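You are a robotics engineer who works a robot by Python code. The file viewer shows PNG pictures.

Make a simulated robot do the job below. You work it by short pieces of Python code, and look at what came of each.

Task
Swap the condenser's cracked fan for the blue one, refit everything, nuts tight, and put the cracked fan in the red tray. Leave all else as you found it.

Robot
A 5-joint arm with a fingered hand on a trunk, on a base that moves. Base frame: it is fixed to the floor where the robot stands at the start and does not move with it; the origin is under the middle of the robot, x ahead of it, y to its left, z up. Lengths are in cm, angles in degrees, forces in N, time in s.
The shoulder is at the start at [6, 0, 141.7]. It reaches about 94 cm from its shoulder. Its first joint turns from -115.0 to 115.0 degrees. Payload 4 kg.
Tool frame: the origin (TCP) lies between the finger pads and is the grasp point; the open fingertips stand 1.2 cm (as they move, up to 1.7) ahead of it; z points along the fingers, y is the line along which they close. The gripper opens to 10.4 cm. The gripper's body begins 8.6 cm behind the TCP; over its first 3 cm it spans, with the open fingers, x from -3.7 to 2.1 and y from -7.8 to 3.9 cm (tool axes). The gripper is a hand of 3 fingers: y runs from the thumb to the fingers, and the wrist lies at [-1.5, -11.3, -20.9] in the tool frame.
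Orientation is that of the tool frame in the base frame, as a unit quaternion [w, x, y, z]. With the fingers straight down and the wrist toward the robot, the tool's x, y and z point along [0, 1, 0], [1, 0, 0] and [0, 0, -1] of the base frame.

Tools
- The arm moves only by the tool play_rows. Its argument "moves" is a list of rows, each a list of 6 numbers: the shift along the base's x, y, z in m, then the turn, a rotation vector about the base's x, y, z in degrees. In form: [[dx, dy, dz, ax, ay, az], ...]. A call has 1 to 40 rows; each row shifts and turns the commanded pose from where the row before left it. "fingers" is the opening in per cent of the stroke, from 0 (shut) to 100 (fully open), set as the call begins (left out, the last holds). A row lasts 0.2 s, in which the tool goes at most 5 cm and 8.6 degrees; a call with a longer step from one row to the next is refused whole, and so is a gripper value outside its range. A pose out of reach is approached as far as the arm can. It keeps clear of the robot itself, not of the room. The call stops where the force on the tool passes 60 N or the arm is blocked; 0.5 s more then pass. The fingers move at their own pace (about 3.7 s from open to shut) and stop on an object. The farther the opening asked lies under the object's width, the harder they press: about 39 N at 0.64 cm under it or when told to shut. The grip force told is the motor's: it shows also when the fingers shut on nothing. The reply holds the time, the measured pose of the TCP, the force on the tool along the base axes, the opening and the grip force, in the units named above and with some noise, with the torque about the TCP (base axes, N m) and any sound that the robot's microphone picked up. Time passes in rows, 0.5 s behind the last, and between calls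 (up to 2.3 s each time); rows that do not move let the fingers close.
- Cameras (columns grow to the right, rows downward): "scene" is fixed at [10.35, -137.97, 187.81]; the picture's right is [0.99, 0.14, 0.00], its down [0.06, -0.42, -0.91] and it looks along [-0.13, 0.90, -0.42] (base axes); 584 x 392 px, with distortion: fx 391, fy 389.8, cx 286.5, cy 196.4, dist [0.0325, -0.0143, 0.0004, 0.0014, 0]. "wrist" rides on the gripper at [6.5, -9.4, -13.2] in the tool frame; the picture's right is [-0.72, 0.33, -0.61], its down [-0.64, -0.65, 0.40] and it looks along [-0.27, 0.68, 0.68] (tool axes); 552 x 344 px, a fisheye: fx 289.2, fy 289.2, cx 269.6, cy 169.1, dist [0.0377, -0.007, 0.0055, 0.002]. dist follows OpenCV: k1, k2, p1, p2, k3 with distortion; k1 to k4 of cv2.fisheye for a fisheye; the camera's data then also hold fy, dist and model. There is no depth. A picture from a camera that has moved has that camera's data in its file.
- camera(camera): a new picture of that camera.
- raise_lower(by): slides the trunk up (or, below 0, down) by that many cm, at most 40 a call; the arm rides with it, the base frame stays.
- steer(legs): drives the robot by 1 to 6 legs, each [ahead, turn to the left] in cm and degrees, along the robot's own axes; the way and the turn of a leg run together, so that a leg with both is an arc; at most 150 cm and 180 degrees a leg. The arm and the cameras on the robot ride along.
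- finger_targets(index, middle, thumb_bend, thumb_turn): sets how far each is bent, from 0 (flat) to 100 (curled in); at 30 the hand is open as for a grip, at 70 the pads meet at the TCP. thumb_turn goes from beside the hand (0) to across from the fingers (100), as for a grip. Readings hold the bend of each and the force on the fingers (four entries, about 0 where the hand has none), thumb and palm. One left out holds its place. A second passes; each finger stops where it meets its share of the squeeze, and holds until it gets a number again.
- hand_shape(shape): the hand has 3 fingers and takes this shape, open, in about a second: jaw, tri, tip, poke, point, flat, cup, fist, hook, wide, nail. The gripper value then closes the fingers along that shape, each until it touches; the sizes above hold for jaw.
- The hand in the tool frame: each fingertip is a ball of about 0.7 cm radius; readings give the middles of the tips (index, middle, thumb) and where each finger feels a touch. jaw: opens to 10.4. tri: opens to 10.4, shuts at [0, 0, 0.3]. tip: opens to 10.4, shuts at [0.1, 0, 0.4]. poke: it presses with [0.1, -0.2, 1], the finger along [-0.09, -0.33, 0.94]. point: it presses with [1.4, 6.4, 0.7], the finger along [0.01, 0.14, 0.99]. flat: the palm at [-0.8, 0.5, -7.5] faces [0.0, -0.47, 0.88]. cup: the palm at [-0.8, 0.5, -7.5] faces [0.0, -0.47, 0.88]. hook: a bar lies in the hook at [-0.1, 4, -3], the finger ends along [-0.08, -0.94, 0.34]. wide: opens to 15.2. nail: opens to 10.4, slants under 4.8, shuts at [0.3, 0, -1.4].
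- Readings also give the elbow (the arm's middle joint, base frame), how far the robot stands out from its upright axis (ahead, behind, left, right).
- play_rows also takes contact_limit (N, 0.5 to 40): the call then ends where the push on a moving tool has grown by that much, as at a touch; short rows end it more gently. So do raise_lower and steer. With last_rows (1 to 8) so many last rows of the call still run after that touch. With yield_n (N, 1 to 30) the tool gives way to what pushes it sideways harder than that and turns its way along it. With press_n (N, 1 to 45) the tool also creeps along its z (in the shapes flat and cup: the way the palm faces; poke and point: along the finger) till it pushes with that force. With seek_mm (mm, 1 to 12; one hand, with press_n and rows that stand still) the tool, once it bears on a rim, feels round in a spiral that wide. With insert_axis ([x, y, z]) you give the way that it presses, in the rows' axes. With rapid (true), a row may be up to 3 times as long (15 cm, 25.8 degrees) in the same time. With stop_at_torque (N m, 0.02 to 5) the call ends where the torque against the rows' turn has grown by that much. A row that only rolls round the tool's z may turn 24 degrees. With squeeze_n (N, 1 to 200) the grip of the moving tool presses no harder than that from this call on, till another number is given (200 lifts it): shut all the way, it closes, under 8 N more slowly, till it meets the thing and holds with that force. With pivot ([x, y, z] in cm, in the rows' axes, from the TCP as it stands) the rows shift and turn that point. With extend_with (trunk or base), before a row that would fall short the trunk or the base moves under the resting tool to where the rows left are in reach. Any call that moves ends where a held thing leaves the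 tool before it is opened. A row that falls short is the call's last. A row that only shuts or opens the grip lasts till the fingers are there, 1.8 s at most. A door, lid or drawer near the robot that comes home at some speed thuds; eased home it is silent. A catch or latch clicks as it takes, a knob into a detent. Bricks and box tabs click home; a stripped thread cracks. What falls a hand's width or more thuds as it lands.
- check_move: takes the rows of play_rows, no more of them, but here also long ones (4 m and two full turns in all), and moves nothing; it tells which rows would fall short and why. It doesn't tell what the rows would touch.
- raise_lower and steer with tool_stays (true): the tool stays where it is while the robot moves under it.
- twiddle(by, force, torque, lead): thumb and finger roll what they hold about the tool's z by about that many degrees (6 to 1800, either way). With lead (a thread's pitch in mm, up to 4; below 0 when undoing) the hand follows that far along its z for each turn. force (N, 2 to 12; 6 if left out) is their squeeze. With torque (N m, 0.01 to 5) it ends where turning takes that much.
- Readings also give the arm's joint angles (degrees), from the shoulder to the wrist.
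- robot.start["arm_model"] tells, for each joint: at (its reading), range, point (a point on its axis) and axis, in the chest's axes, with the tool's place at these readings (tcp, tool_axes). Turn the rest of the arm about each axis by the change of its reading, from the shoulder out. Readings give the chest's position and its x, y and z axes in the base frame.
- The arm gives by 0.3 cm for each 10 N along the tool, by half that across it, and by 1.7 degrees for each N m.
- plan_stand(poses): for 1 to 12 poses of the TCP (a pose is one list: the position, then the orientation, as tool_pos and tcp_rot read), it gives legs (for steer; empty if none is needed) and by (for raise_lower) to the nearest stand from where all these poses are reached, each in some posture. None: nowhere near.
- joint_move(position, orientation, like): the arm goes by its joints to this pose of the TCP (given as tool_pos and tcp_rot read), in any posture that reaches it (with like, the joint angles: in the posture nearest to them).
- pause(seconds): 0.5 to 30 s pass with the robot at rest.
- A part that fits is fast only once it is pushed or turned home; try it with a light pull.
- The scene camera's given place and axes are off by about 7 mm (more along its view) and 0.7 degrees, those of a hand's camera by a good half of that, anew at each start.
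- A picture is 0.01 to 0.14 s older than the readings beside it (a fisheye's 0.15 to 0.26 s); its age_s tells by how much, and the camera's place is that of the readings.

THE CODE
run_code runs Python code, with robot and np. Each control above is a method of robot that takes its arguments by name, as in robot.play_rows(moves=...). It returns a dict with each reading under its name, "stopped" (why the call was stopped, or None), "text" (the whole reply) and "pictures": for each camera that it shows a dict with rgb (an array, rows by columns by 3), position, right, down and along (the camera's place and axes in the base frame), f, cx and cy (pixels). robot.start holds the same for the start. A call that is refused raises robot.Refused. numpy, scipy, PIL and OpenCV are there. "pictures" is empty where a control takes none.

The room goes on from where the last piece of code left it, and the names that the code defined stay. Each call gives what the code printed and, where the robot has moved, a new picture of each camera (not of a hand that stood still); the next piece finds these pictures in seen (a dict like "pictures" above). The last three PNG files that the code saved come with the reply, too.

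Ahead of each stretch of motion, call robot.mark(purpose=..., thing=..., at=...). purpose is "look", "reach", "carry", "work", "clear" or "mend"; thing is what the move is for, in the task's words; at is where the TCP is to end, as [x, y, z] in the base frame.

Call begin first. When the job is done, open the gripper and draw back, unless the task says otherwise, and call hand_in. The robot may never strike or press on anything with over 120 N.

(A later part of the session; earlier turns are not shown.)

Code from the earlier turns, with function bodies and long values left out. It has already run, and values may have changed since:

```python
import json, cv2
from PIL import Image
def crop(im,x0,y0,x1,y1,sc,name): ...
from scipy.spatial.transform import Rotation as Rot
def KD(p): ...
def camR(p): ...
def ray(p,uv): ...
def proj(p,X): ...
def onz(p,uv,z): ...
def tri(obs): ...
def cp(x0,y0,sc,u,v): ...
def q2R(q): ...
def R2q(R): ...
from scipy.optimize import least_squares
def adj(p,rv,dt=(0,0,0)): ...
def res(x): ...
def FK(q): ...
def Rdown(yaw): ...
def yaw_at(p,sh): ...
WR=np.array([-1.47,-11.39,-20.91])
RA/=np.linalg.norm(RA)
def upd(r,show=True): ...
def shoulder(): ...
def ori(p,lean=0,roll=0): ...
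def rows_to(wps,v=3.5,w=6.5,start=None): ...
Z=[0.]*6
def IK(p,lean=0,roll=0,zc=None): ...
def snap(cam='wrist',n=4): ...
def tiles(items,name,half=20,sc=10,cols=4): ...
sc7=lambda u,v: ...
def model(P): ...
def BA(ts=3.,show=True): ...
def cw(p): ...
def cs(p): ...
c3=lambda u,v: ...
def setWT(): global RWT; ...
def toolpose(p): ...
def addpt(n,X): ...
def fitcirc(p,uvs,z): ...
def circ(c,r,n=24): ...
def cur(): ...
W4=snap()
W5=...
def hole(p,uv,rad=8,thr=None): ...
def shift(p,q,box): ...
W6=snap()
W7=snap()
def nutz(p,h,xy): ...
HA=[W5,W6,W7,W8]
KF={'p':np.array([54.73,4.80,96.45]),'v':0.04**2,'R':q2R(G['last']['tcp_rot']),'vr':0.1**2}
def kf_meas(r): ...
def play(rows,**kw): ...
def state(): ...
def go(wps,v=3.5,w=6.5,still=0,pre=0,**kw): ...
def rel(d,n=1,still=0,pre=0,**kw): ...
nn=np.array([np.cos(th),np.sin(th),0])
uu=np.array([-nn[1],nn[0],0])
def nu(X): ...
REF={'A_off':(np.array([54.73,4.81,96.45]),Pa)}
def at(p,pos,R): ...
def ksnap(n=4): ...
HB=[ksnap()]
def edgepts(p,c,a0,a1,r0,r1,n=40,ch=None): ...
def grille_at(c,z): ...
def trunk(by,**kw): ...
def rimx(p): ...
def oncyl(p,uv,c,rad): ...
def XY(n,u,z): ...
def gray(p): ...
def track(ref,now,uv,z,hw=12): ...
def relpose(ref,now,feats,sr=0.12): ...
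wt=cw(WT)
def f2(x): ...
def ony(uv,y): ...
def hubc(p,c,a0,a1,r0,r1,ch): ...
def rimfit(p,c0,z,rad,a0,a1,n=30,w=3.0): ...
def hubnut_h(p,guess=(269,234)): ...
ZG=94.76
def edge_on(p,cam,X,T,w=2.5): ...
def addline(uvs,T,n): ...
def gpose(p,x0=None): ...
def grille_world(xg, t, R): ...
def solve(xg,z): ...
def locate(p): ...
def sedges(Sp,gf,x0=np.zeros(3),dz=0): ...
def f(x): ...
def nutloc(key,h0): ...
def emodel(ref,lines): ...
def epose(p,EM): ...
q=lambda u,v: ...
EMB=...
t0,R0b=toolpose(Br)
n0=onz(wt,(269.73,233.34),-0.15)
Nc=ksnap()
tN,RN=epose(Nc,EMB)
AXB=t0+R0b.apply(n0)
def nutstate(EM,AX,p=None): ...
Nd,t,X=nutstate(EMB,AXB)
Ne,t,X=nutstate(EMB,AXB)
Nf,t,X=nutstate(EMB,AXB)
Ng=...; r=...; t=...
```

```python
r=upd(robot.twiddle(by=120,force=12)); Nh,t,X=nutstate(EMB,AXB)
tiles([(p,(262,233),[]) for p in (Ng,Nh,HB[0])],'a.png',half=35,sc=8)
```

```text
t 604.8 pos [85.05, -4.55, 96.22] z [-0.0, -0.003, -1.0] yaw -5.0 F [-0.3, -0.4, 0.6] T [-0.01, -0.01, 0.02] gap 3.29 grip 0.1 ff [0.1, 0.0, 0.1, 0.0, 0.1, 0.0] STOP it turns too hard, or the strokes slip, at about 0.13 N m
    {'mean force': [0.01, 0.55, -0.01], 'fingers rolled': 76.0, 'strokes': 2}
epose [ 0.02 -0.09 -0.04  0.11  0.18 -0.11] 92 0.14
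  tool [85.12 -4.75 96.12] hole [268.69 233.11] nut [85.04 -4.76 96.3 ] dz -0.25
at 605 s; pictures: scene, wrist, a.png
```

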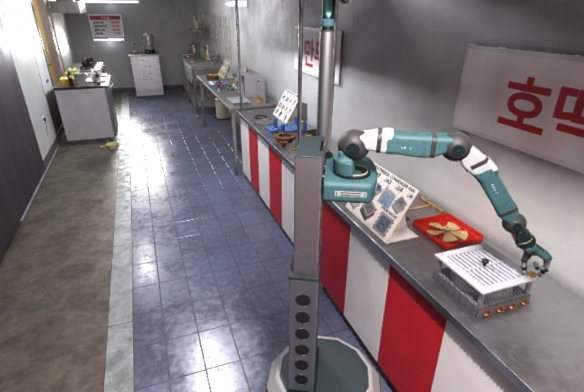

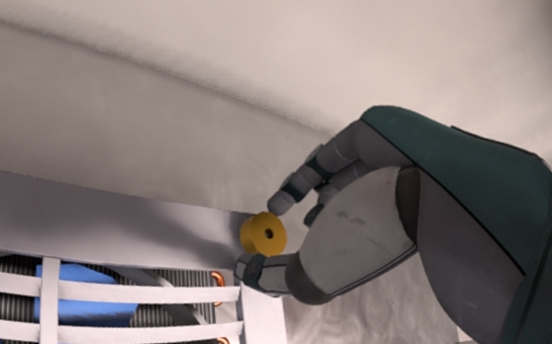

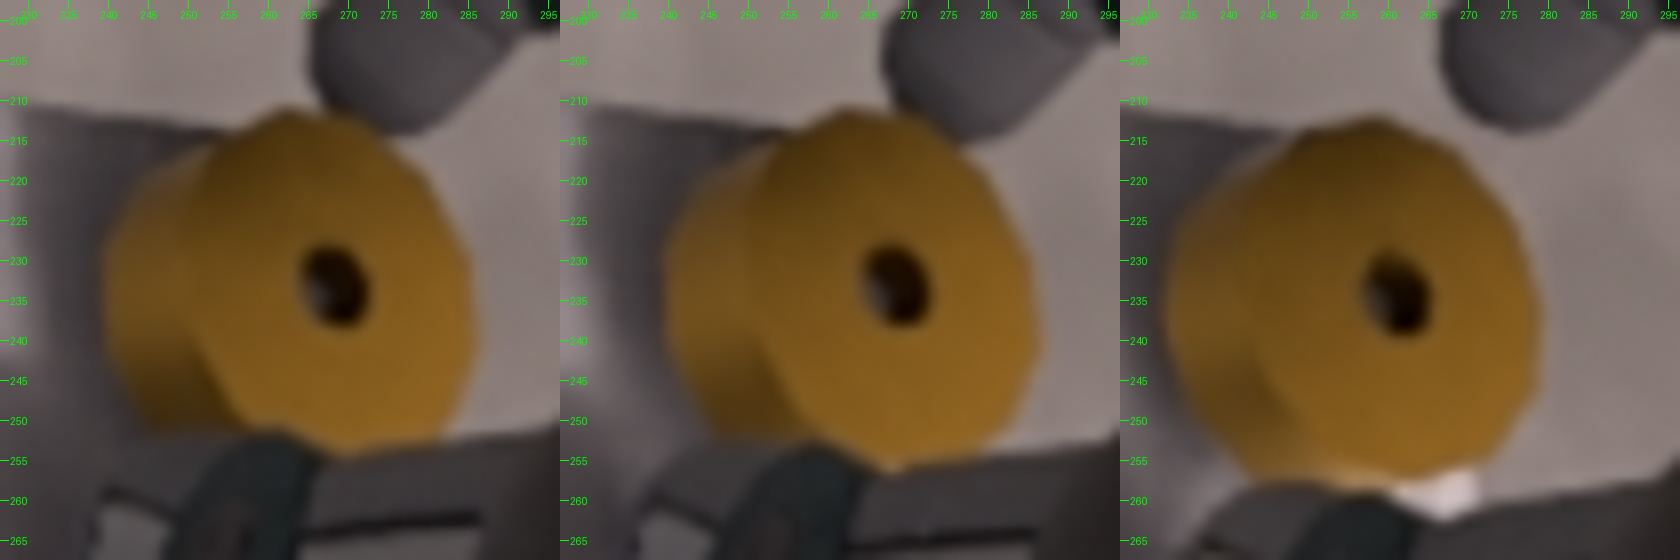

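```python
def enh(p,g=2.5):
    q=dict(p); q['rgb']=np.clip(p['rgb'].astype(float)*g,0,255).astype(np.uint8); return q
Nh=ksnap(12)
tiles([(enh(p,2),hole(p,(267,233)),[]) for p in (W4,W5,W6,W7,HB[0],HB[1],Nf,Nh)],'a.png',half=10,sc=20)
def roll_rows(psis,piv=0.35):
    # turn the pinch line about the vertical, the hand tipping about that line so that five joints can do it
    p0=KF['p']; R0_=ori(p0); c=p0+R0_.apply([0,0,piv]); sh=shoulder(); Ps=[p0];Rs=[R0_]
    for psi in psis:
        def mk(ph):
            R=Rot.from_euler('z',psi,degrees=True)*R0_*Rot.from_euler('y',ph,degrees=True); return c-R.apply([0,0,piv]),R
        def f(x):
            p,R=mk(x[0]); w=(p+R.apply(WR))[:2]-sh; a=R.apply(RA); return (w[0]*a[1]-w[1]*a[0])/np.linalg.norm(w)
        p,R=mk(least_squares(f,[0.]).x[0]); Ps.append(p);Rs.append(R)
    return [list(map(float,np.r_[(Ps[i+1]-Ps[i])/100,np.degrees((Rs[i+1]*Rs[i].inv()).as_rotvec())])) for i in range(len(psis))]
rows=roll_rows(-1.5*np.arange(1,15)); print(np.array(rows)[[0,-1]]*[100,100,100,1,1,1]); print(robot.check_move(moves=rows)['text'])
```

```text
[[-0.   -0.01 -0.    1.13 -0.11 -1.5 ]
 [-0.01 -0.01 -0.    1.13 -0.53 -1.5 ]]
every row is in reach
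fingertips at the last pose, as now bent (base frame): [[87.2, -5.7, 95.8], [83.8, -6.6, 100.7], [83.0, -3.5, 95.9]]
at 605 s; pictures: scene, wrist, a.png
```

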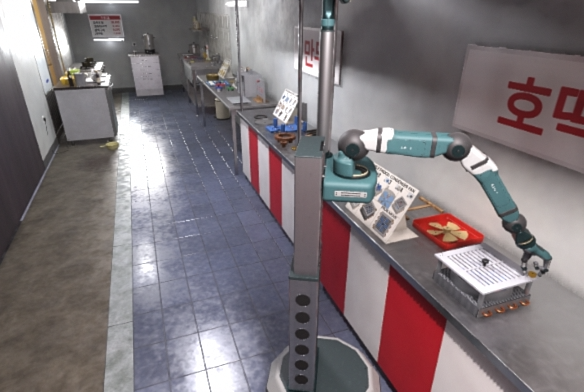

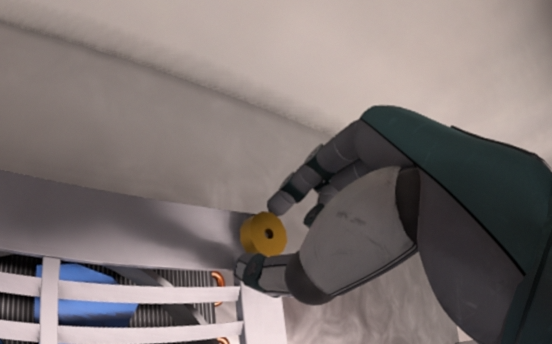

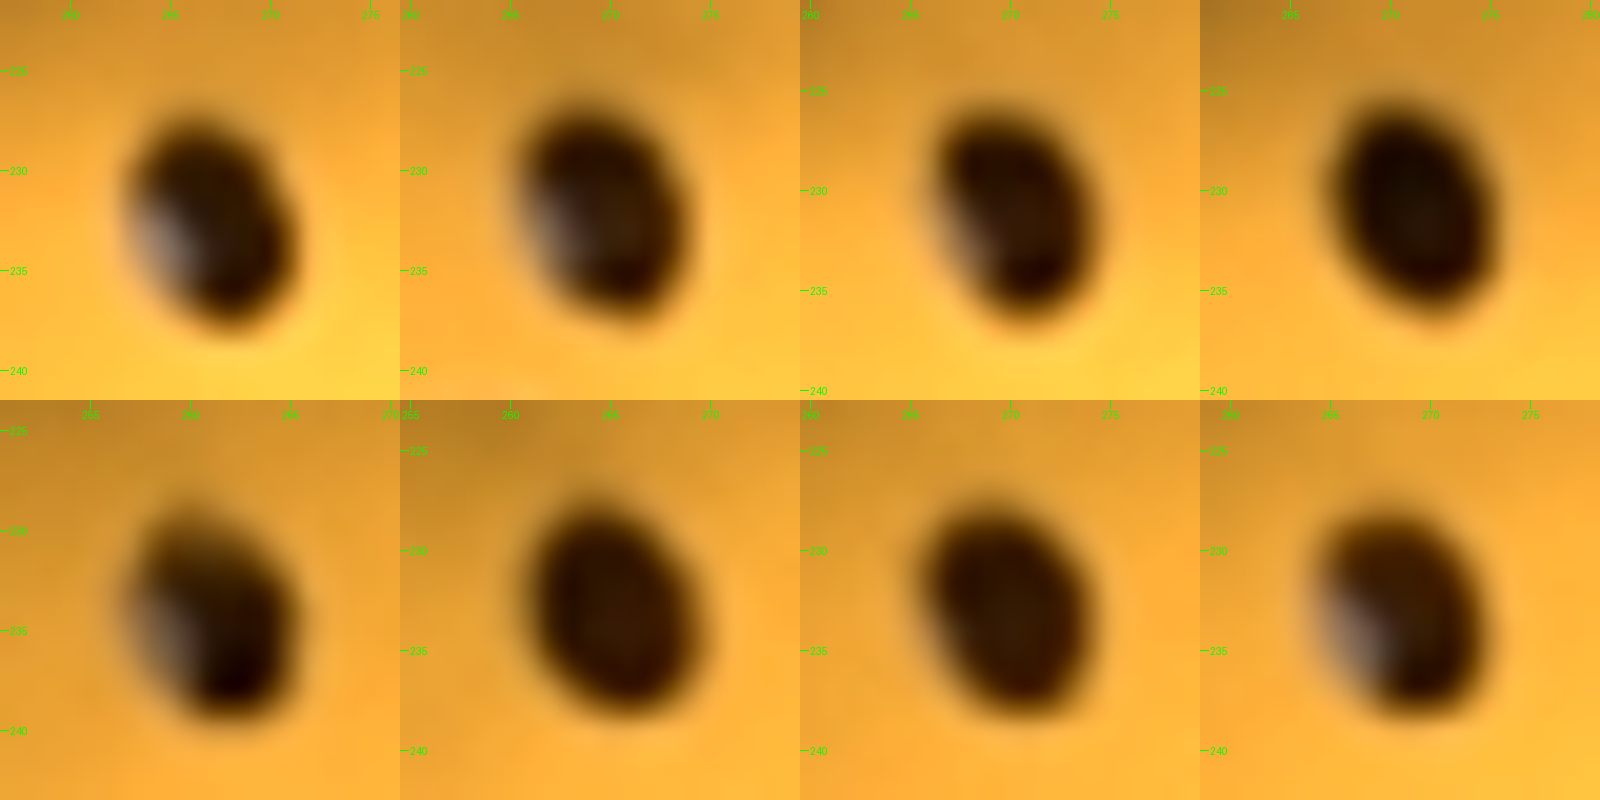

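```python
KF['p']=np.array([85.09,-4.62,96.18]); KF['v']=0.04**2
r=play([Z]*3,fingers=0,squeeze_n=18); print(r['fingertips'])
rows=roll_rows(-1.5*np.arange(1,15))
r=upd(robot.play_rows(moves=rows,stop_at_torque=0.18)); print(r['fingertips'],r['joint angles'])
r2=upd(robot.play_rows(moves=[Z,Z],fingers=40))
KF['R']=q2R(r2['tcp_rot']); KF['vr']=1; KF['v']=0.1**2; kf_meas(r2); print(state()[0])
```

```text
t 606.5 pos [85.08, -4.47, 96.2] z [-0.0, -0.003, -1.0] yaw -4.9 F [0.5, 1.6, 0.7] T [0.05, -0.01, 0.04] gap 2.29 grip 8.3 ff [7.8, 0.1, 0.1, 0.0, 6.7, 0.1]  
    {'mean force': [0.43, 0.81, 0.01], 'touch': [[-0.14, 1.59, 0.39], None, [-0.21, -1.24, 0.26]]}
[[0.02, 1.92, 0.34], [-0.84, -0.35, -5.74], [0.02, -1.89, 0.31]]
t 610.2 pos [85.06, -4.56, 96.18] z [0.116, 0.239, -0.964] yaw -25.7 F [0.7, -0.6, 0.2] T [0.0, 0.02, 0.15] gap 2.11 grip 17.8 ff [16.4, 0.1, 0.0, 0.0, 15.8, 0.0]  
    {'touch': [[0.09, 1.48, 0.37], None, [-0.2, -1.19, 0.26]]}
[[0.1, 1.74, 0.39], [-0.89, -0.18, -5.88], [-0.09, -1.7, 0.41]] [6.3, 80.1, 0.0, 67.8, 0.0, -7.7, 24.7]
t 611.6 pos [85.12, -4.64, 96.05] z [0.118, 0.237, -0.964] yaw -25.9 F [-0.6, 0.0, 0.1] T [-0.01, 0.0, -0.01] gap 4.07 grip 0.0 ff [0.0, 0.0, 0.0, 0.1, 0.0, 0.1]  
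    {'mean force': [-0.33, 0.12, -0.02]}
    est [85.1  -4.67 96.12] cam [85.09 -4.79 96.19]
[85.1  -4.67 96.12  2.73 24.9 ]
at 612 s; pictures: scene, wrist
```

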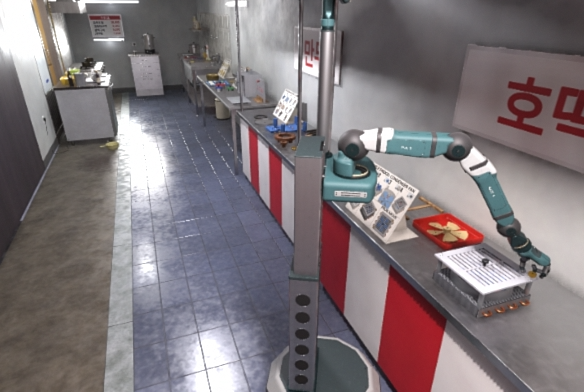

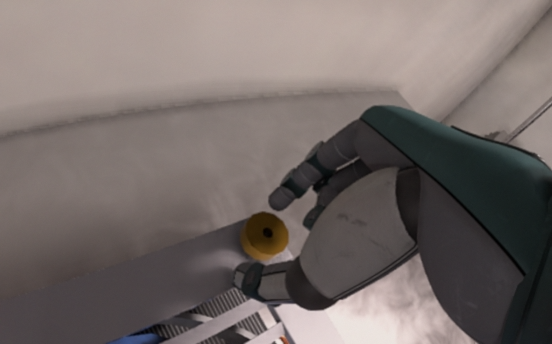

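```python
Ni=ksnap(12)
def rect(p,z,h=None,R=1.9,n=380):
    h=hole(p,(268,233),8) if h is None else h; X=onz(cw(p),h,z); g=np.linspace(-R,R,n); gx,gy=np.meshgrid(g,g)
    u=proj(cw(p),np.c_[X[0]-gy.ravel(),X[1]-gx.ravel(),np.full(n*n,z)]).astype(np.float32).reshape(n,n,2); return cv2.remap(p['rgb'],u[...,0],u[...,1],cv2.INTER_CUBIC)
def phase(p,z,rad=1.35,a0=-110,a1=60,N=12):
    h=hole(p,(268,233),8); X=onz(cw(p),h,z); c,E,m=rimfit(p,X,z,rad,a0,a1,n=170,w=2.0); Y=np.array([onz(cw(p),e,z)[:2] for e in E])-c
    a=np.arctan2(Y[:,1],Y[:,0]); rr=np.hypot(*Y.T); A=np.c_[np.ones_like(a),np.cos(a),np.sin(a),np.cos(2*a),np.sin(2*a),np.cos(N*a),np.sin(N*a)]
    x=least_squares(lambda x:(A@x-rr)/.015,np.linalg.lstsq(A,rr,rcond=None)[0],loss='cauchy').x; return round(np.degrees(np.arctan2(x[-1],x[-2]))/N%(360/N),1),round(np.hypot(*x[-2:]),4)
for nm,p,z in (('start',HB[0],96.2),('Ng',Ng,96.25),('Nh',Nh,96.25),('Ni',Ni,96.25)): print(nm,[phase(p,z,N=N) for N in (10,12,14,16)])
Image.fromarray(np.hstack([rect(enh(p,1.5),96.25) for p in (HB[0],Ng,Nh,Ni)])).save('a.png')
```

```text
start [(np.float64(30.3), np.float64(0.0055)), (np.float64(28.3), np.float64(0.0202)), (np.float64(20.5), np.float64(0.0011)), (np.float64(3.7), np.float64(0.0037))]
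Ng [(np.float64(26.6), np.float64(0.0106)), (np.float64(10.1), np.float64(0.0193)), (np.float64(0.8), np.float64(0.0097)), (np.float64(19.5), np.float64(0.0083))]
Nh [(np.float64(22.0), np.float64(0.0107)), (np.float64(10.3), np.float64(0.0181)), (np.float64(0.4), np.float64(0.005)), (np.float64(16.8), np.float64(0.0083))]
Ni [(np.float64(22.5), np.float64(0.0074)), (np.float64(7.9), np.float64(0.0154)), (np.float64(19.2), np.float64(0.0023)), (np.float64(14.2), np.float64(0.0041))]
at 612 s; pictures: a.png
```

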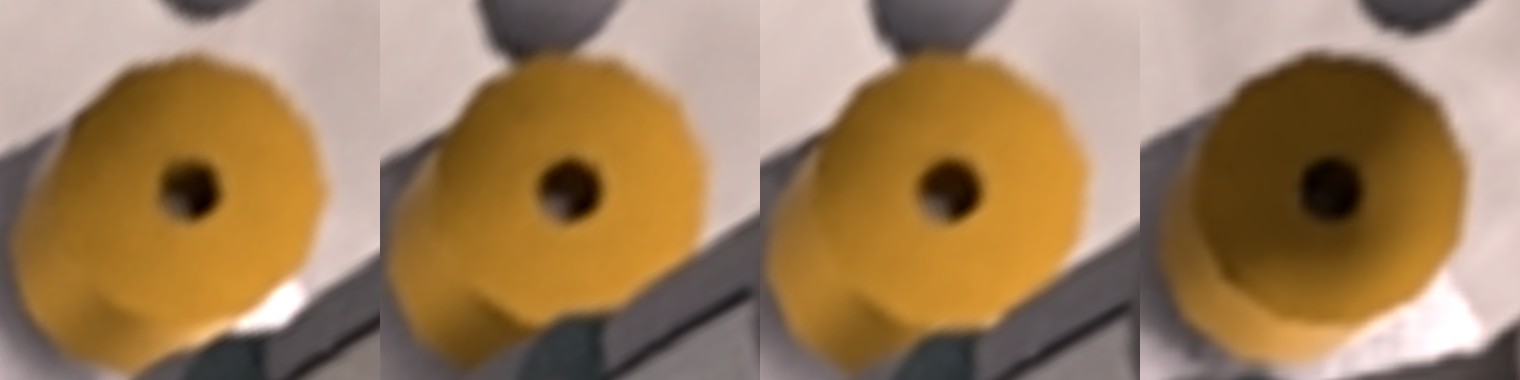

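```python
a=REF['A_down'][0]; print(a)
REF['A_down']=(a,at(REF['A_down'][1],a,ori(a)))
robot.mark(purpose='reach',thing='near grille nut',at=[float(a[0]),float(a[1]),83.5])
r=go([[85.1,-4.67,99.5,2,20],[80,4,101.5,0.5,6],[68,19.5,98],[a[0],a[1],91],[a[0],a[1],85.6]],v=4.5,fingers=37,still=3)
dn=nutloc('A_down',(270.34,233.11))
```

```text
[65.93 21.98 83.42]
t 615.8 pos [65.66, 21.97, 85.55] z [-0.008, -0.002, -1.0] yaw 22.2 F [0.4, 0.2, -0.8] T [-0.01, 0.02, 0.0] gap 3.89 grip 0.1 ff [0.0, 0.0, 0.1, 0.1, 0.1, 0.1]  
    {'mean force': [0.16, 0.01, -0.2]}
    est [65.77 21.96 85.56] cam [65.72 21.91 85.52]
[249.66 240.36] [65.92 21.88 83.65] [65.8  21.9  83.65]
at 616 s; pictures: scene, wrist
```

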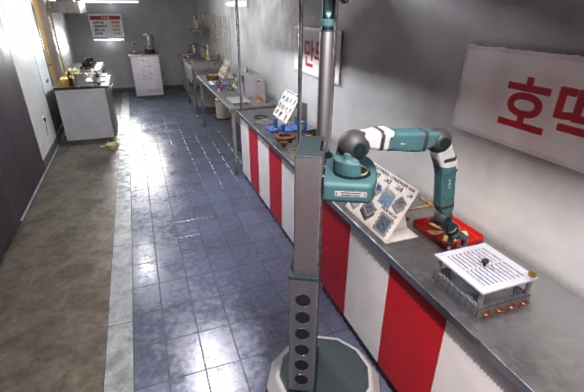

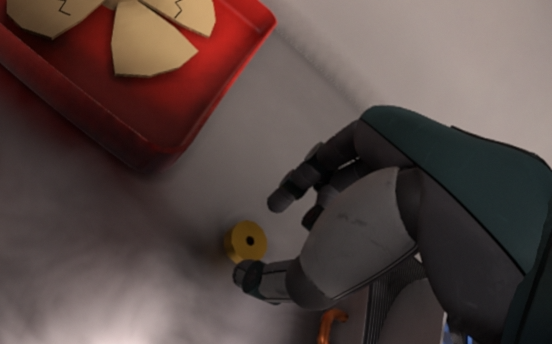

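```python
r=go([[65.82,22.0,83.47]],v=0.9,still=1)
r=play([Z,Z],fingers=0,squeeze_n=5); print(r['fingertips']); print(hole(ksnap(),(270,234),8))
if 1.9<r['finger_gap']<2.8:
    p=KF['p']; t=REF['A_off'][0]
    robot.mark(purpose='carry',thing='near grille nut',at=list(map(float,t)))
    r=go([[p[0],p[1],91],[63.5,19,98],[56.5,9,100.6],[t[0],t[1],99.3],[t[0],t[1],97.8]],v=3.5,still=3); print(r['fingertips'])
    Nb=ksnap(); h=hole(Nb,(270,234),8); print(h)
    Ar=at(REF['A_off'][1],t,toolpose(REF['A_off'][1])[1])
    im=np.vstack([Ar['rgb'][:,100:460],Nb['rgb'][:,100:460]]); crop(Ar['rgb'],0,0,552,344,3,'a.png')
```

```text
t 616.8 pos [65.81, 21.93, 83.49] z [0.002, -0.001, -1.0] yaw 22.2 F [0.4, 0.8, -0.5] T [-0.01, 0.01, -0.01] gap 3.89 grip 0.1 ff [0.0, 0.1, 0.0, 0.0, 0.0, 0.0]  
    est [65.84 21.96 83.48] cam [65.99 21.87 83.47]
t 618.5 pos [65.81, 21.93, 83.52] z [0.004, -0.001, -1.0] yaw 22.2 F [0.1, -0.2, -1.0] T [0.02, 0.0, 0.0] gap 2.07 grip 5.0 ff [4.2, 0.0, 0.0, 0.1, 4.3, 0.0]  
    {'mean force': [0.27, 0.05, 0.09], 'touch': [[0.03, 1.15, 0.43], None, [0.15, -1.57, 0.33]]}
[[-0.06, 1.57, 0.34], [-0.93, -0.33, -5.36], [0.02, -2.07, 0.29]]
[268.   235.33]
t 621.9 pos [54.63, 4.89, 97.9] z [-0.003, -0.0, -1.0] yaw 4.8 F [0.3, -0.4, -0.3] T [-0.01, 0.02, -0.02] gap 2.05 grip 5.2 ff [4.0, 0.0, 0.0, 0.0, 4.1, 0.0]  
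    {'mean force': [0.61, -0.28, -0.75], 'touch': [[0.03, 1.05, 0.41], None, [0.09, -1.53, 0.29]]}
    est [54.69  4.84 97.83] cam [54.68  4.83 97.78]
[[-0.06, 1.57, 0.34], [-0.95, -0.17, -5.74], [0.14, -2.09, 0.36]]
[267.34 235.22]
at 622 s; pictures: scene, wrist, a.png
```

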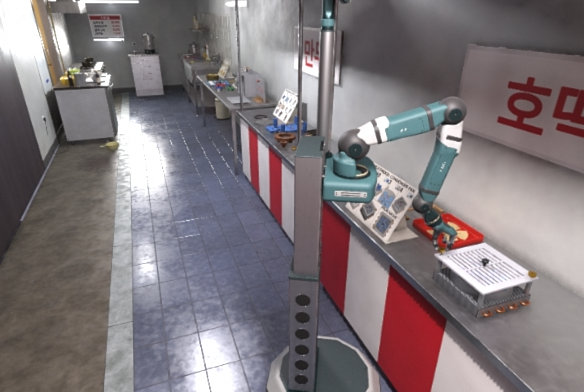

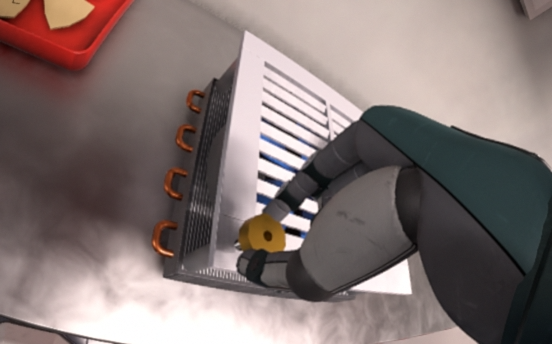

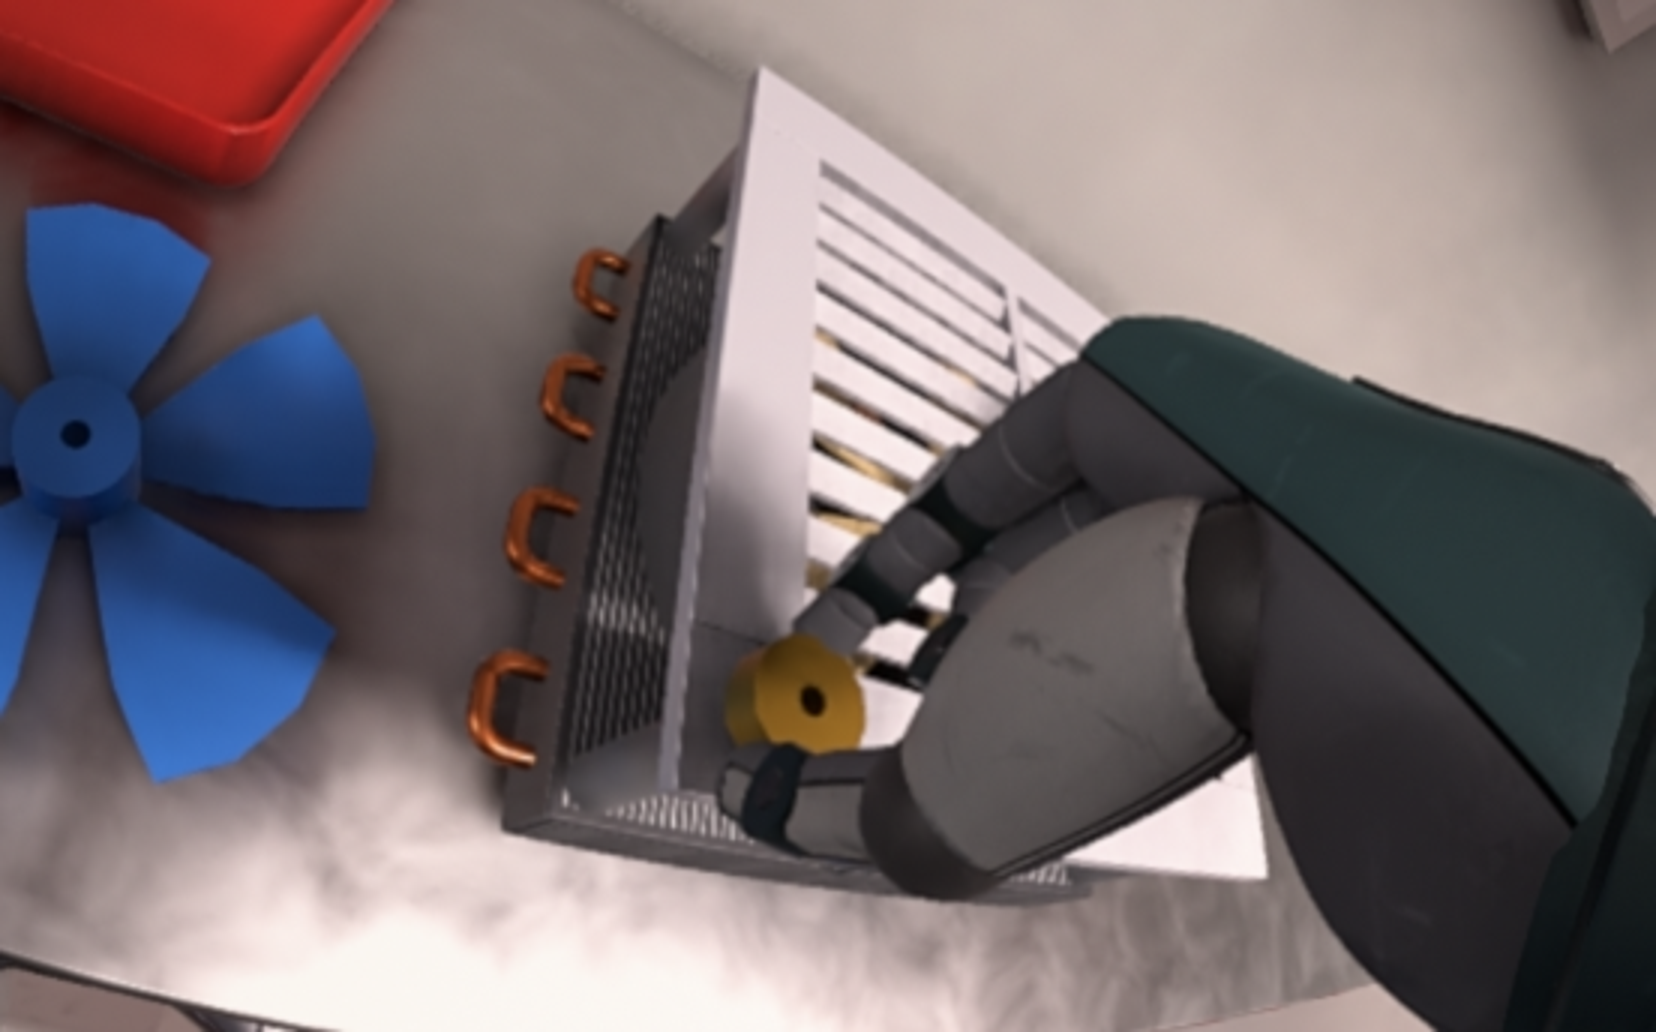

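```python
EMA=emodel(Ar,[(c3(757,100),c3(679,770),nn,25,ZG),(c3(780,78),c3(1090,305),uu,15,ZG),(c3(1090,862),c3(1255,878),uu,10,ZG),(c3(1257,780),c3(1267,865),nn,8,ZG),(c3(530,836),c3(870,896),uu,15,82.45),(c3(818,200),c3(806,570),nn,14,ZG)])
tN,RN=epose(Nb,EMA); t0,R0a=toolpose(Ar)
FA=[((199,95),84.5,11),((189,131),84.5,13),((178,178),84.5,15),((167,235),84.5,18),((170,274),82.5,9),((254,24),ZG,10),((420,291),ZG,10),((224,262),ZG,6)]
tN2,RN2=relpose(Ar,Nb,FA)
n0=onz(wt,(270.35,232.73),-0.2); n1=ony(h,n0[1]-0.2); print(n0,n1)
AXA=t0+R0a.apply(n0); print(t0,tN,tN2,AXA-(tN+RN.apply(n1)),AXA-(tN2+RN2.apply(n1)))
for p in (W5,W7,HA[-2]): nutstate(EMA,AXA,p)
tiles([(p,(255,235),[]) for p in (Ar,Nb)],'a.png',half=50,sc=8)
```

```text
24 25 12.93; 14 15 -12.92; 8 10 13.25; 7 8 -13.36; 15 15 12.6; 10 14 9.97; epose [-0.04 -0.07  0.18 -0.03  0.1  -0.04] 78 0.1
n 7 corr [-0.06 -0.08  0.12 -0.02  0.05 -0.06] sd [0.03 0.02 0.04 0.07 0.11 0.07] res [ 0.1  0.2 -0.1  0.2  0.  -0.1 -0.   0.1 -0.3 -0.1  0.6 -0.1  0.  -0.4]
[-0.1  -0.01 -0.2 ] [-0.03 -0.21 -0.1 ]
[54.73  4.81 96.45] [54.65  4.77 98.01] [54.63  4.76 97.95] [ 0.29 -0.   -1.46] [ 0.31  0.   -1.39]
epose [ 0.02  0.03  0.03  0.02 -0.02  0.02] 75 0.11
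  tool [54.68  4.81 96.18] hole [269.66 231.78] nut [54.75  4.75 96.31] dz -0.34
epose [ 0.03  0.05  0.04  0.   -0.01  0.01] 75 0.12
  tool [54.65  4.81 96.16] hole [271.18 230.68] nut [54.76  4.75 96.42] dz -0.23
epose [-0.12  0.1  -0.05  0.   -0.02  0.04] 77 0.07
  tool [54.67  4.79 96.44] hole [270.24 231.51] nut [54.74  4.73 96.62] dz -0.03
at 622 s; pictures: a.png
```

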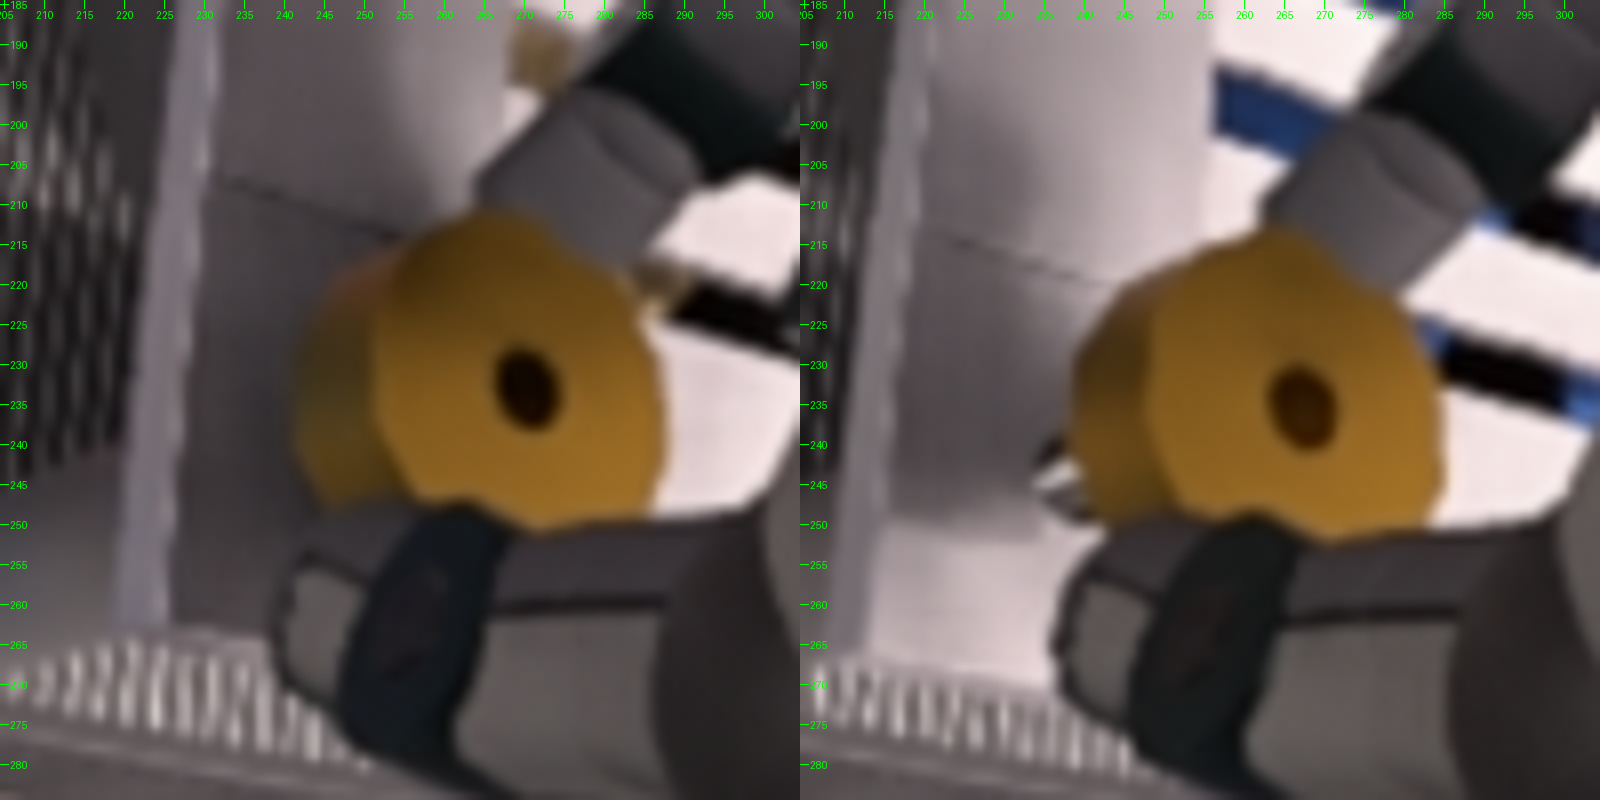

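```python
KF['p']=(tN+tN2)/2; KF['v']=0.03**2
r=play([[0.0026,0,-0.003,0,0,0]]+[[0,0,-0.0015,0,0,0]]*8+[Z]*2,contact_limit=3)
Nc=ksnap(); h=hole(Nc,(269,234),8); print(h)
tN,RN=epose(Nc,EMA); print(tN,(tN+RN.apply(onz(wt,h,-0.1)))-AXA)
tiles([(p,(255,235),[]) for p in (Ar,Nc)],'a.png',half=50,sc=8)
```

```text
t 624.3 pos [55.13, 4.89, 96.46] z [-0.003, -0.003, -1.0] yaw 4.8 F [0.3, -0.6, 2.1] T [0.02, -0.02, 0.01] gap 2.16 grip 4.9 ff [4.5, 0.0, 0.0, 0.0, 5.0, 0.0]  
    {'mean force': [-0.28, -0.78, 2.06], 'touch': [[0.01, 1.17, 0.42], None, [0.0, -1.45, 0.32]]}
    est [54.93  4.78 96.47] cam [55.09  4.76 96.44]
[268.77 234.91]
epose [ 0.08 -0.01  0.04 -0.01  0.01 -0.03] 77 0.12
[55.01  4.77 96.51] [ 0.16 -0.06 -0.04]
at 624 s; pictures: scene, wrist, a.png
```

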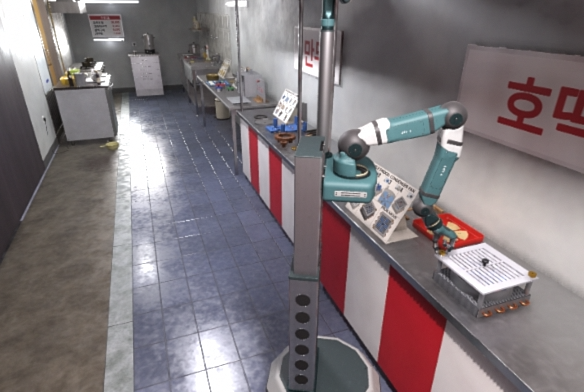

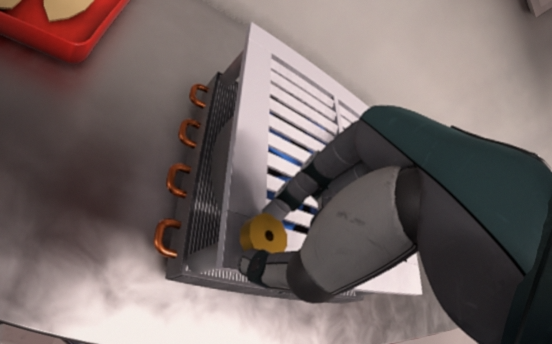

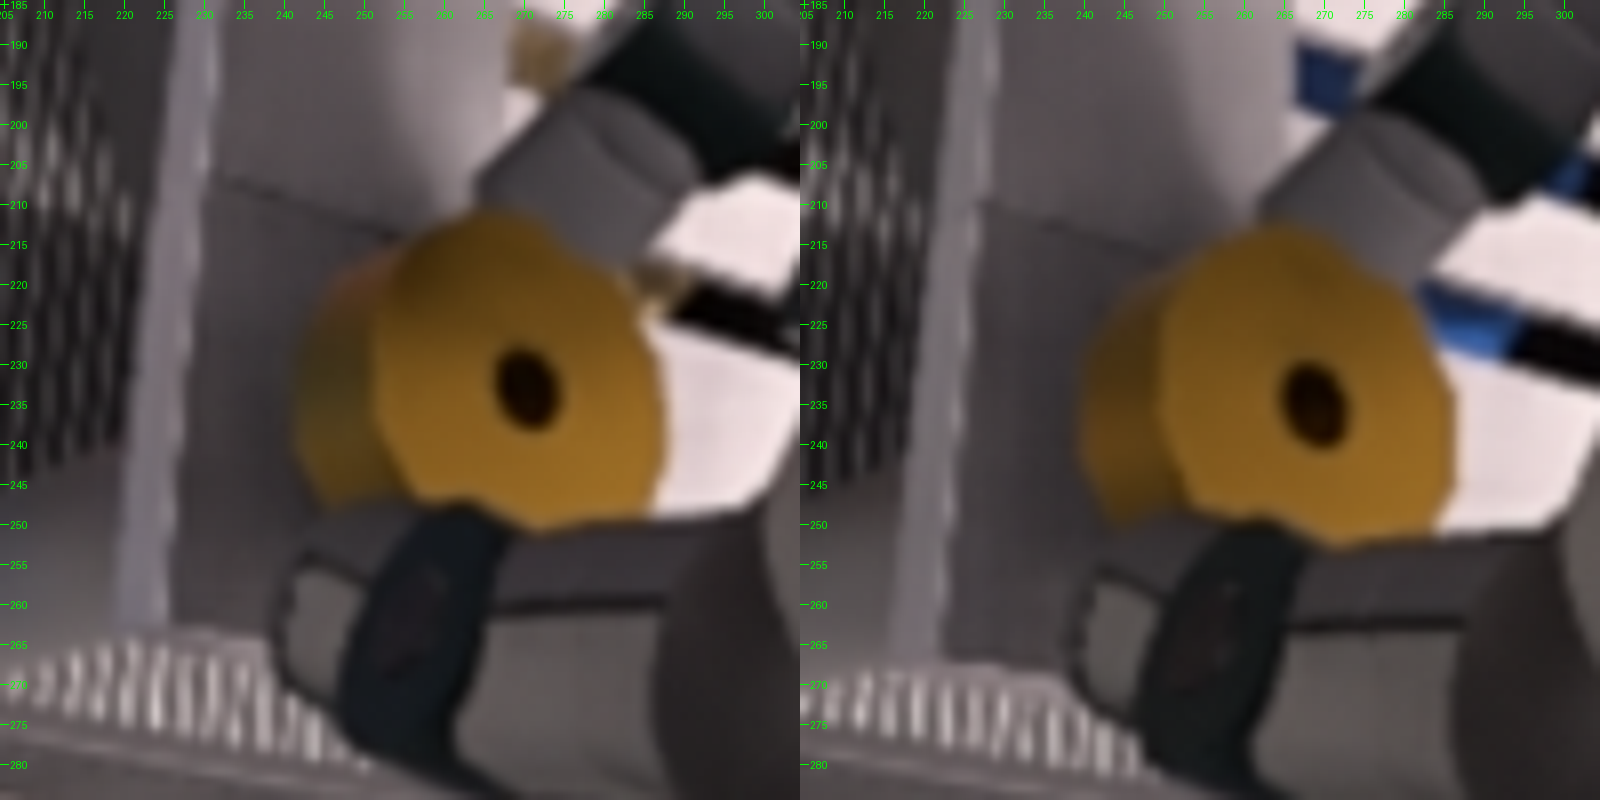

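```python
KF['p']=tN.copy(); KF['v']=0.03**2
robot.mark(purpose='work',thing='near grille nut',at=[54.8,4.82,96.15])
r=upd(robot.twiddle(by=120,force=5)); print(r['fingertips'])
Nd,t,X=nutstate(EMA,AXA)
tiles([(p,(255,235),[]) for p in (Nc,Nd)],'a.png',half=50,sc=8)
```

```text
t 633.2 pos [55.08, 4.77, 96.38] z [-0.003, -0.003, -1.0] yaw 4.8 F [1.3, 0.1, 0.6] T [0.04, -0.01, 0.03] gap 2.96 grip 0.0 ff [0.0, 0.0, 0.0, 0.0, 0.0, 0.1]  
    {'fingers rolled': 118.0, 'strokes': 4}
[[0.51, 2.14, 0.36], [-0.93, -0.36, -4.95], [-0.48, -2.35, 0.32]]
epose [-0.01 -0.01 -0.07 -0.01  0.06  0.01] 78 0.15
  tool [55.    4.77 96.44] hole [269.26 234.81] nut [54.74  4.73 96.77] dz 0.12
at 633 s; pictures: scene, wrist, a.png
```

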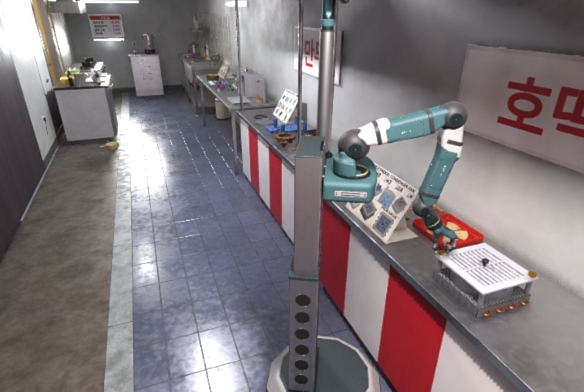

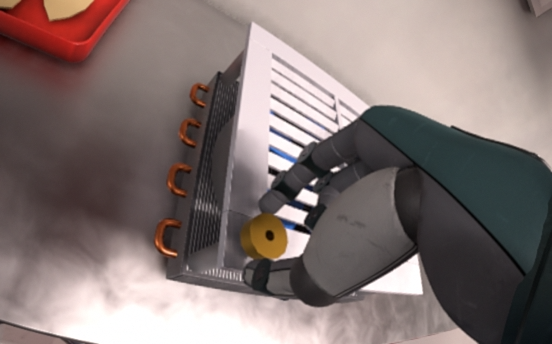

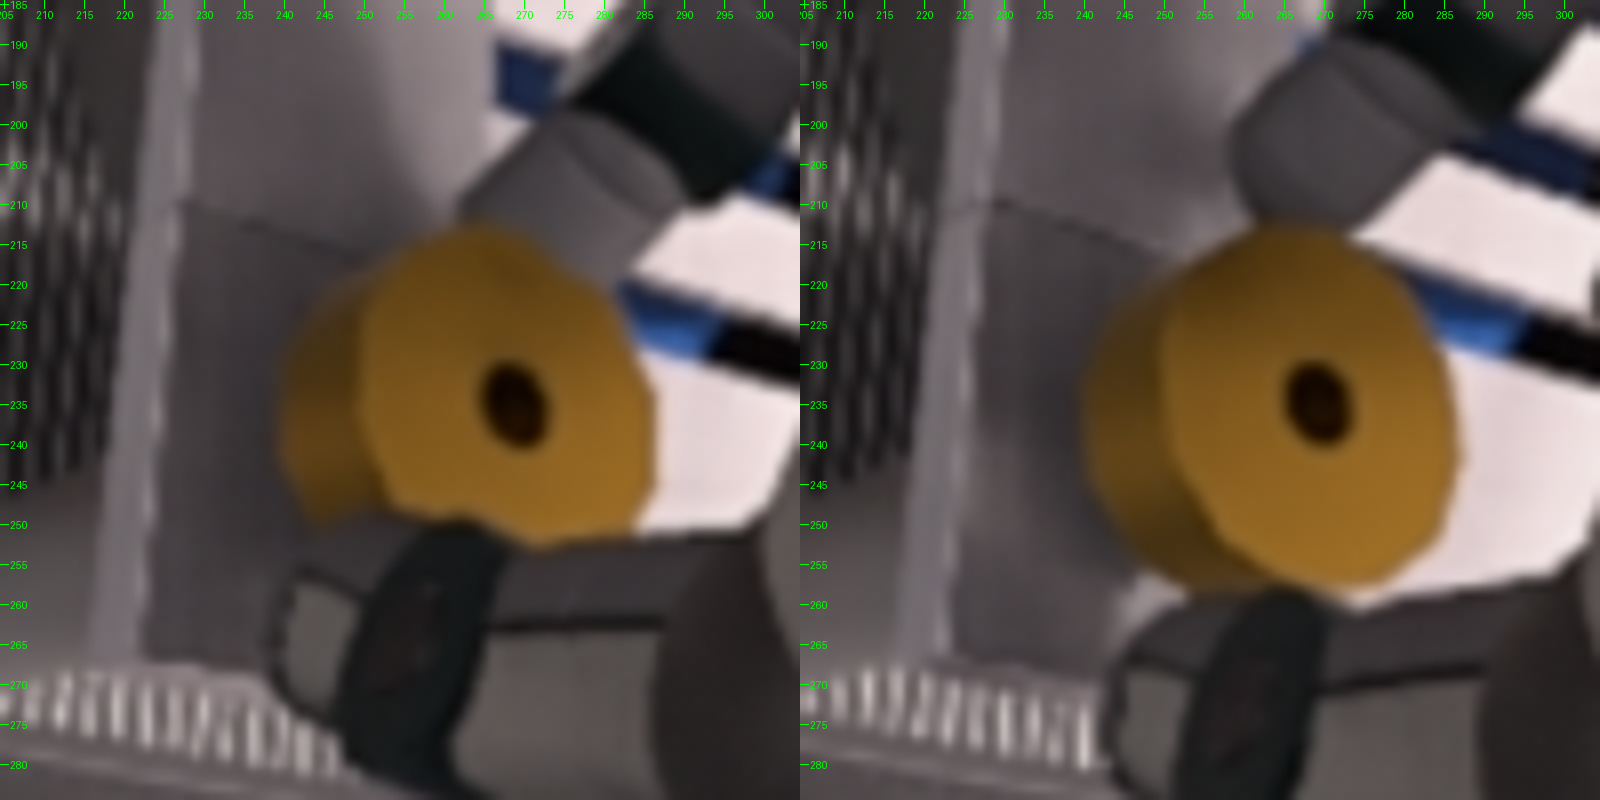

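```python
KF['p']=t.copy()
rel([-0.08,0.02,-0.17])
r=upd(robot.twiddle(by=400,force=6)); print(r['fingertips'])
Ne,t,X1=nutstate(EMA,AXA)
if X1[2]<X[2]-0.07 and not r['stopped']:
    KF['p']=t.copy(); rel([0,0,96.15-t[2]])
    r=upd(robot.twiddle(by=400,force=6)); print(r['fingertips']); Nf2,t,X=nutstate(EMA,AXA)
    tiles([(p,(255,235),[]) for p in (Ne,Nf2)],'a.png',half=50,sc=8)
```

```text
t 633.7 pos [54.95, 4.8, 96.22] z [-0.003, -0.003, -1.0] yaw 4.8 F [0.2, -0.2, -0.5] T [0.01, 0.03, 0.07] gap 3.08 grip 0.0 ff [0.1, 0.0, 0.0, 0.0, 0.0, 0.0]  
    est [54.93  4.78 96.26] cam [54.97  4.7  96.22]
t 660.0 pos [54.96, 4.8, 96.13] z [-0.003, -0.003, -1.0] yaw 4.8 F [-0.1, -0.5, -0.3] T [0.0, 0.0, -0.01] gap 2.35 grip 0.0 ff [0.1, 0.0, 0.0, 0.0, 0.0, 0.1]  
    {'mean force': [0.27, -0.29, 0.87], 'fingers rolled': 400.0, 'strokes': 12}
[[0.68, 1.99, 0.51], [-0.83, -0.33, -4.87], [-0.76, -2.22, 0.37]]
epose [ 0.01  0.    0.01  0.01  0.04 -0.08] 78 0.13
  tool [54.94  4.78 96.27] hole [270.11 233.96] nut [54.75  4.74 96.63] dz -0.02
t 660.6 pos [54.91, 4.77, 96.19] z [-0.003, -0.003, -1.0] yaw 4.8 F [-0.3, -0.4, -0.2] T [0.02, -0.01, 0.03] gap 3.02 grip 0.1 ff [0.1, 0.1, 0.1, 0.1, 0.0, 0.0]  
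    est [54.94  4.78 96.15] cam [54.95  4.83 96.05]
t 685.0 pos [54.91, 4.78, 96.19] z [-0.003, -0.003, -1.0] yaw 4.8 F [0.8, -0.5, -0.6] T [0.0, -0.01, 0.01] gap 2.62 grip 0.1 ff [0.0, 0.1, 0.0, 0.0, 0.0, 0.1]  
    {'mean force': [-1.39, -0.16, 0.32], 'fingers rolled': 398.0, 'strokes': 11}
[[0.82, 2.11, 0.42], [-0.94, -0.34, -4.89], [-0.78, -2.13, 0.28]]
epose [ 0.01  0.01  0.02  0.07  0.06 -0.05] 77 0.15
  tool [54.95  4.8  96.17] hole [270.19 234.24] nut [54.75  4.74 96.53] dz -0.12
at 685 s; pictures: scene, wrist, a.png
```

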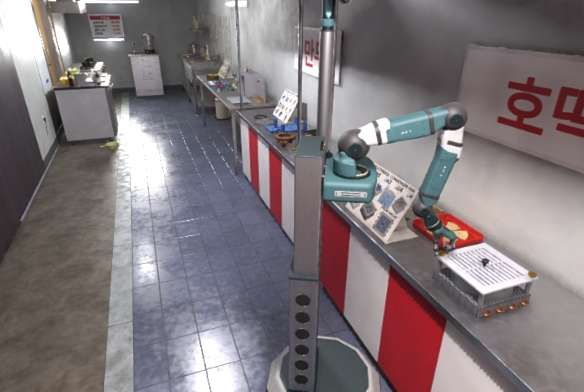

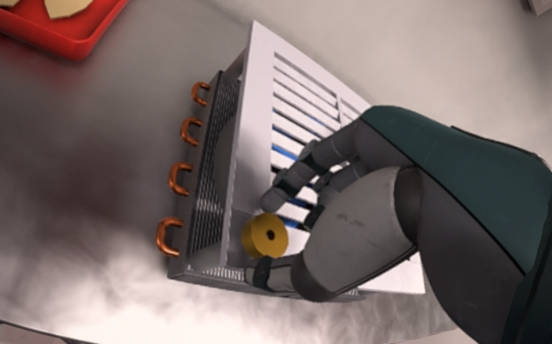

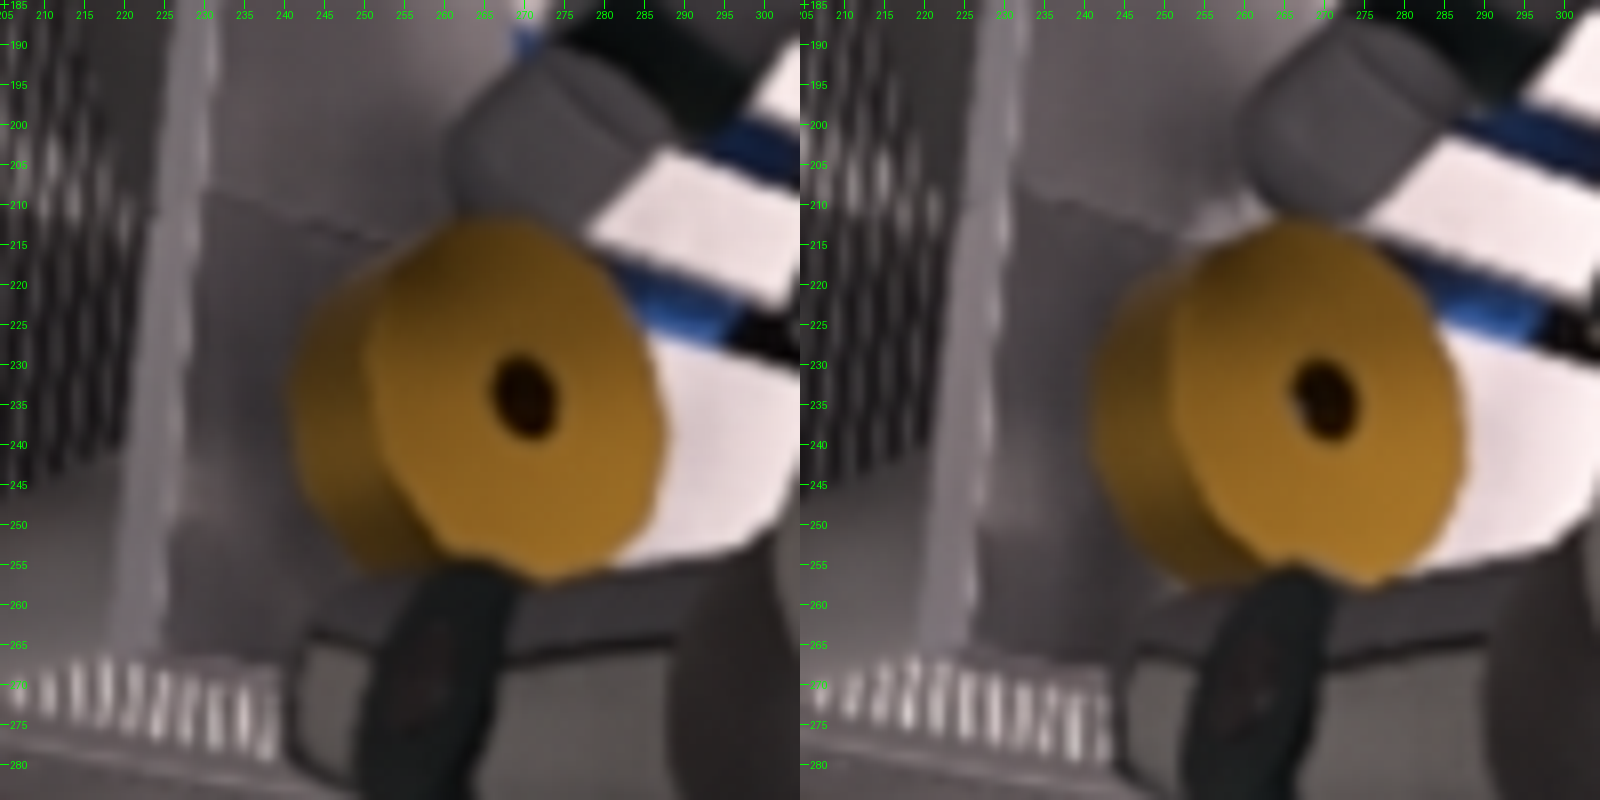

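```python
r=upd(robot.twiddle(by=420,force=12)); print(r['fingertips']); Ng2,t,X=nutstate(EMA,AXA,ksnap(12))
print(phase(Ng2,96.3),phase(W4,96.3))
tiles([(enh(p,2),hole(p,(267,233)),[]) for p in (W4,W5,Nh,Ng2)],'a.png',half=10,sc=20)
```

```text
t 711.7 pos [54.88, 4.77, 96.22] z [-0.003, -0.0, -1.0] yaw 4.8 F [-0.2, 1.0, -0.3] T [0.01, 0.0, 0.04] gap 2.57 grip 0.1 ff [0.0, 0.0, 0.0, 0.0, 0.0, 0.0]  
    {'mean force': [-1.17, -0.57, 0.14], 'fingers rolled': 417.0, 'strokes': 12}
[[0.75, 2.12, 0.41], [-0.98, -0.29, -4.97], [-0.72, -2.19, 0.39]]
epose [-0.01  0.    0.05  0.04  0.07 -0.05] 76 0.12
  tool [54.93  4.79 96.2 ] hole [268.93 234.4 ] nut [54.75  4.74 96.44] dz -0.21
(np.float64(12.4), np.float64(0.0142)) (np.float64(26.1), np.float64(0.0164))
at 712 s; pictures: scene, wrist, a.png
```

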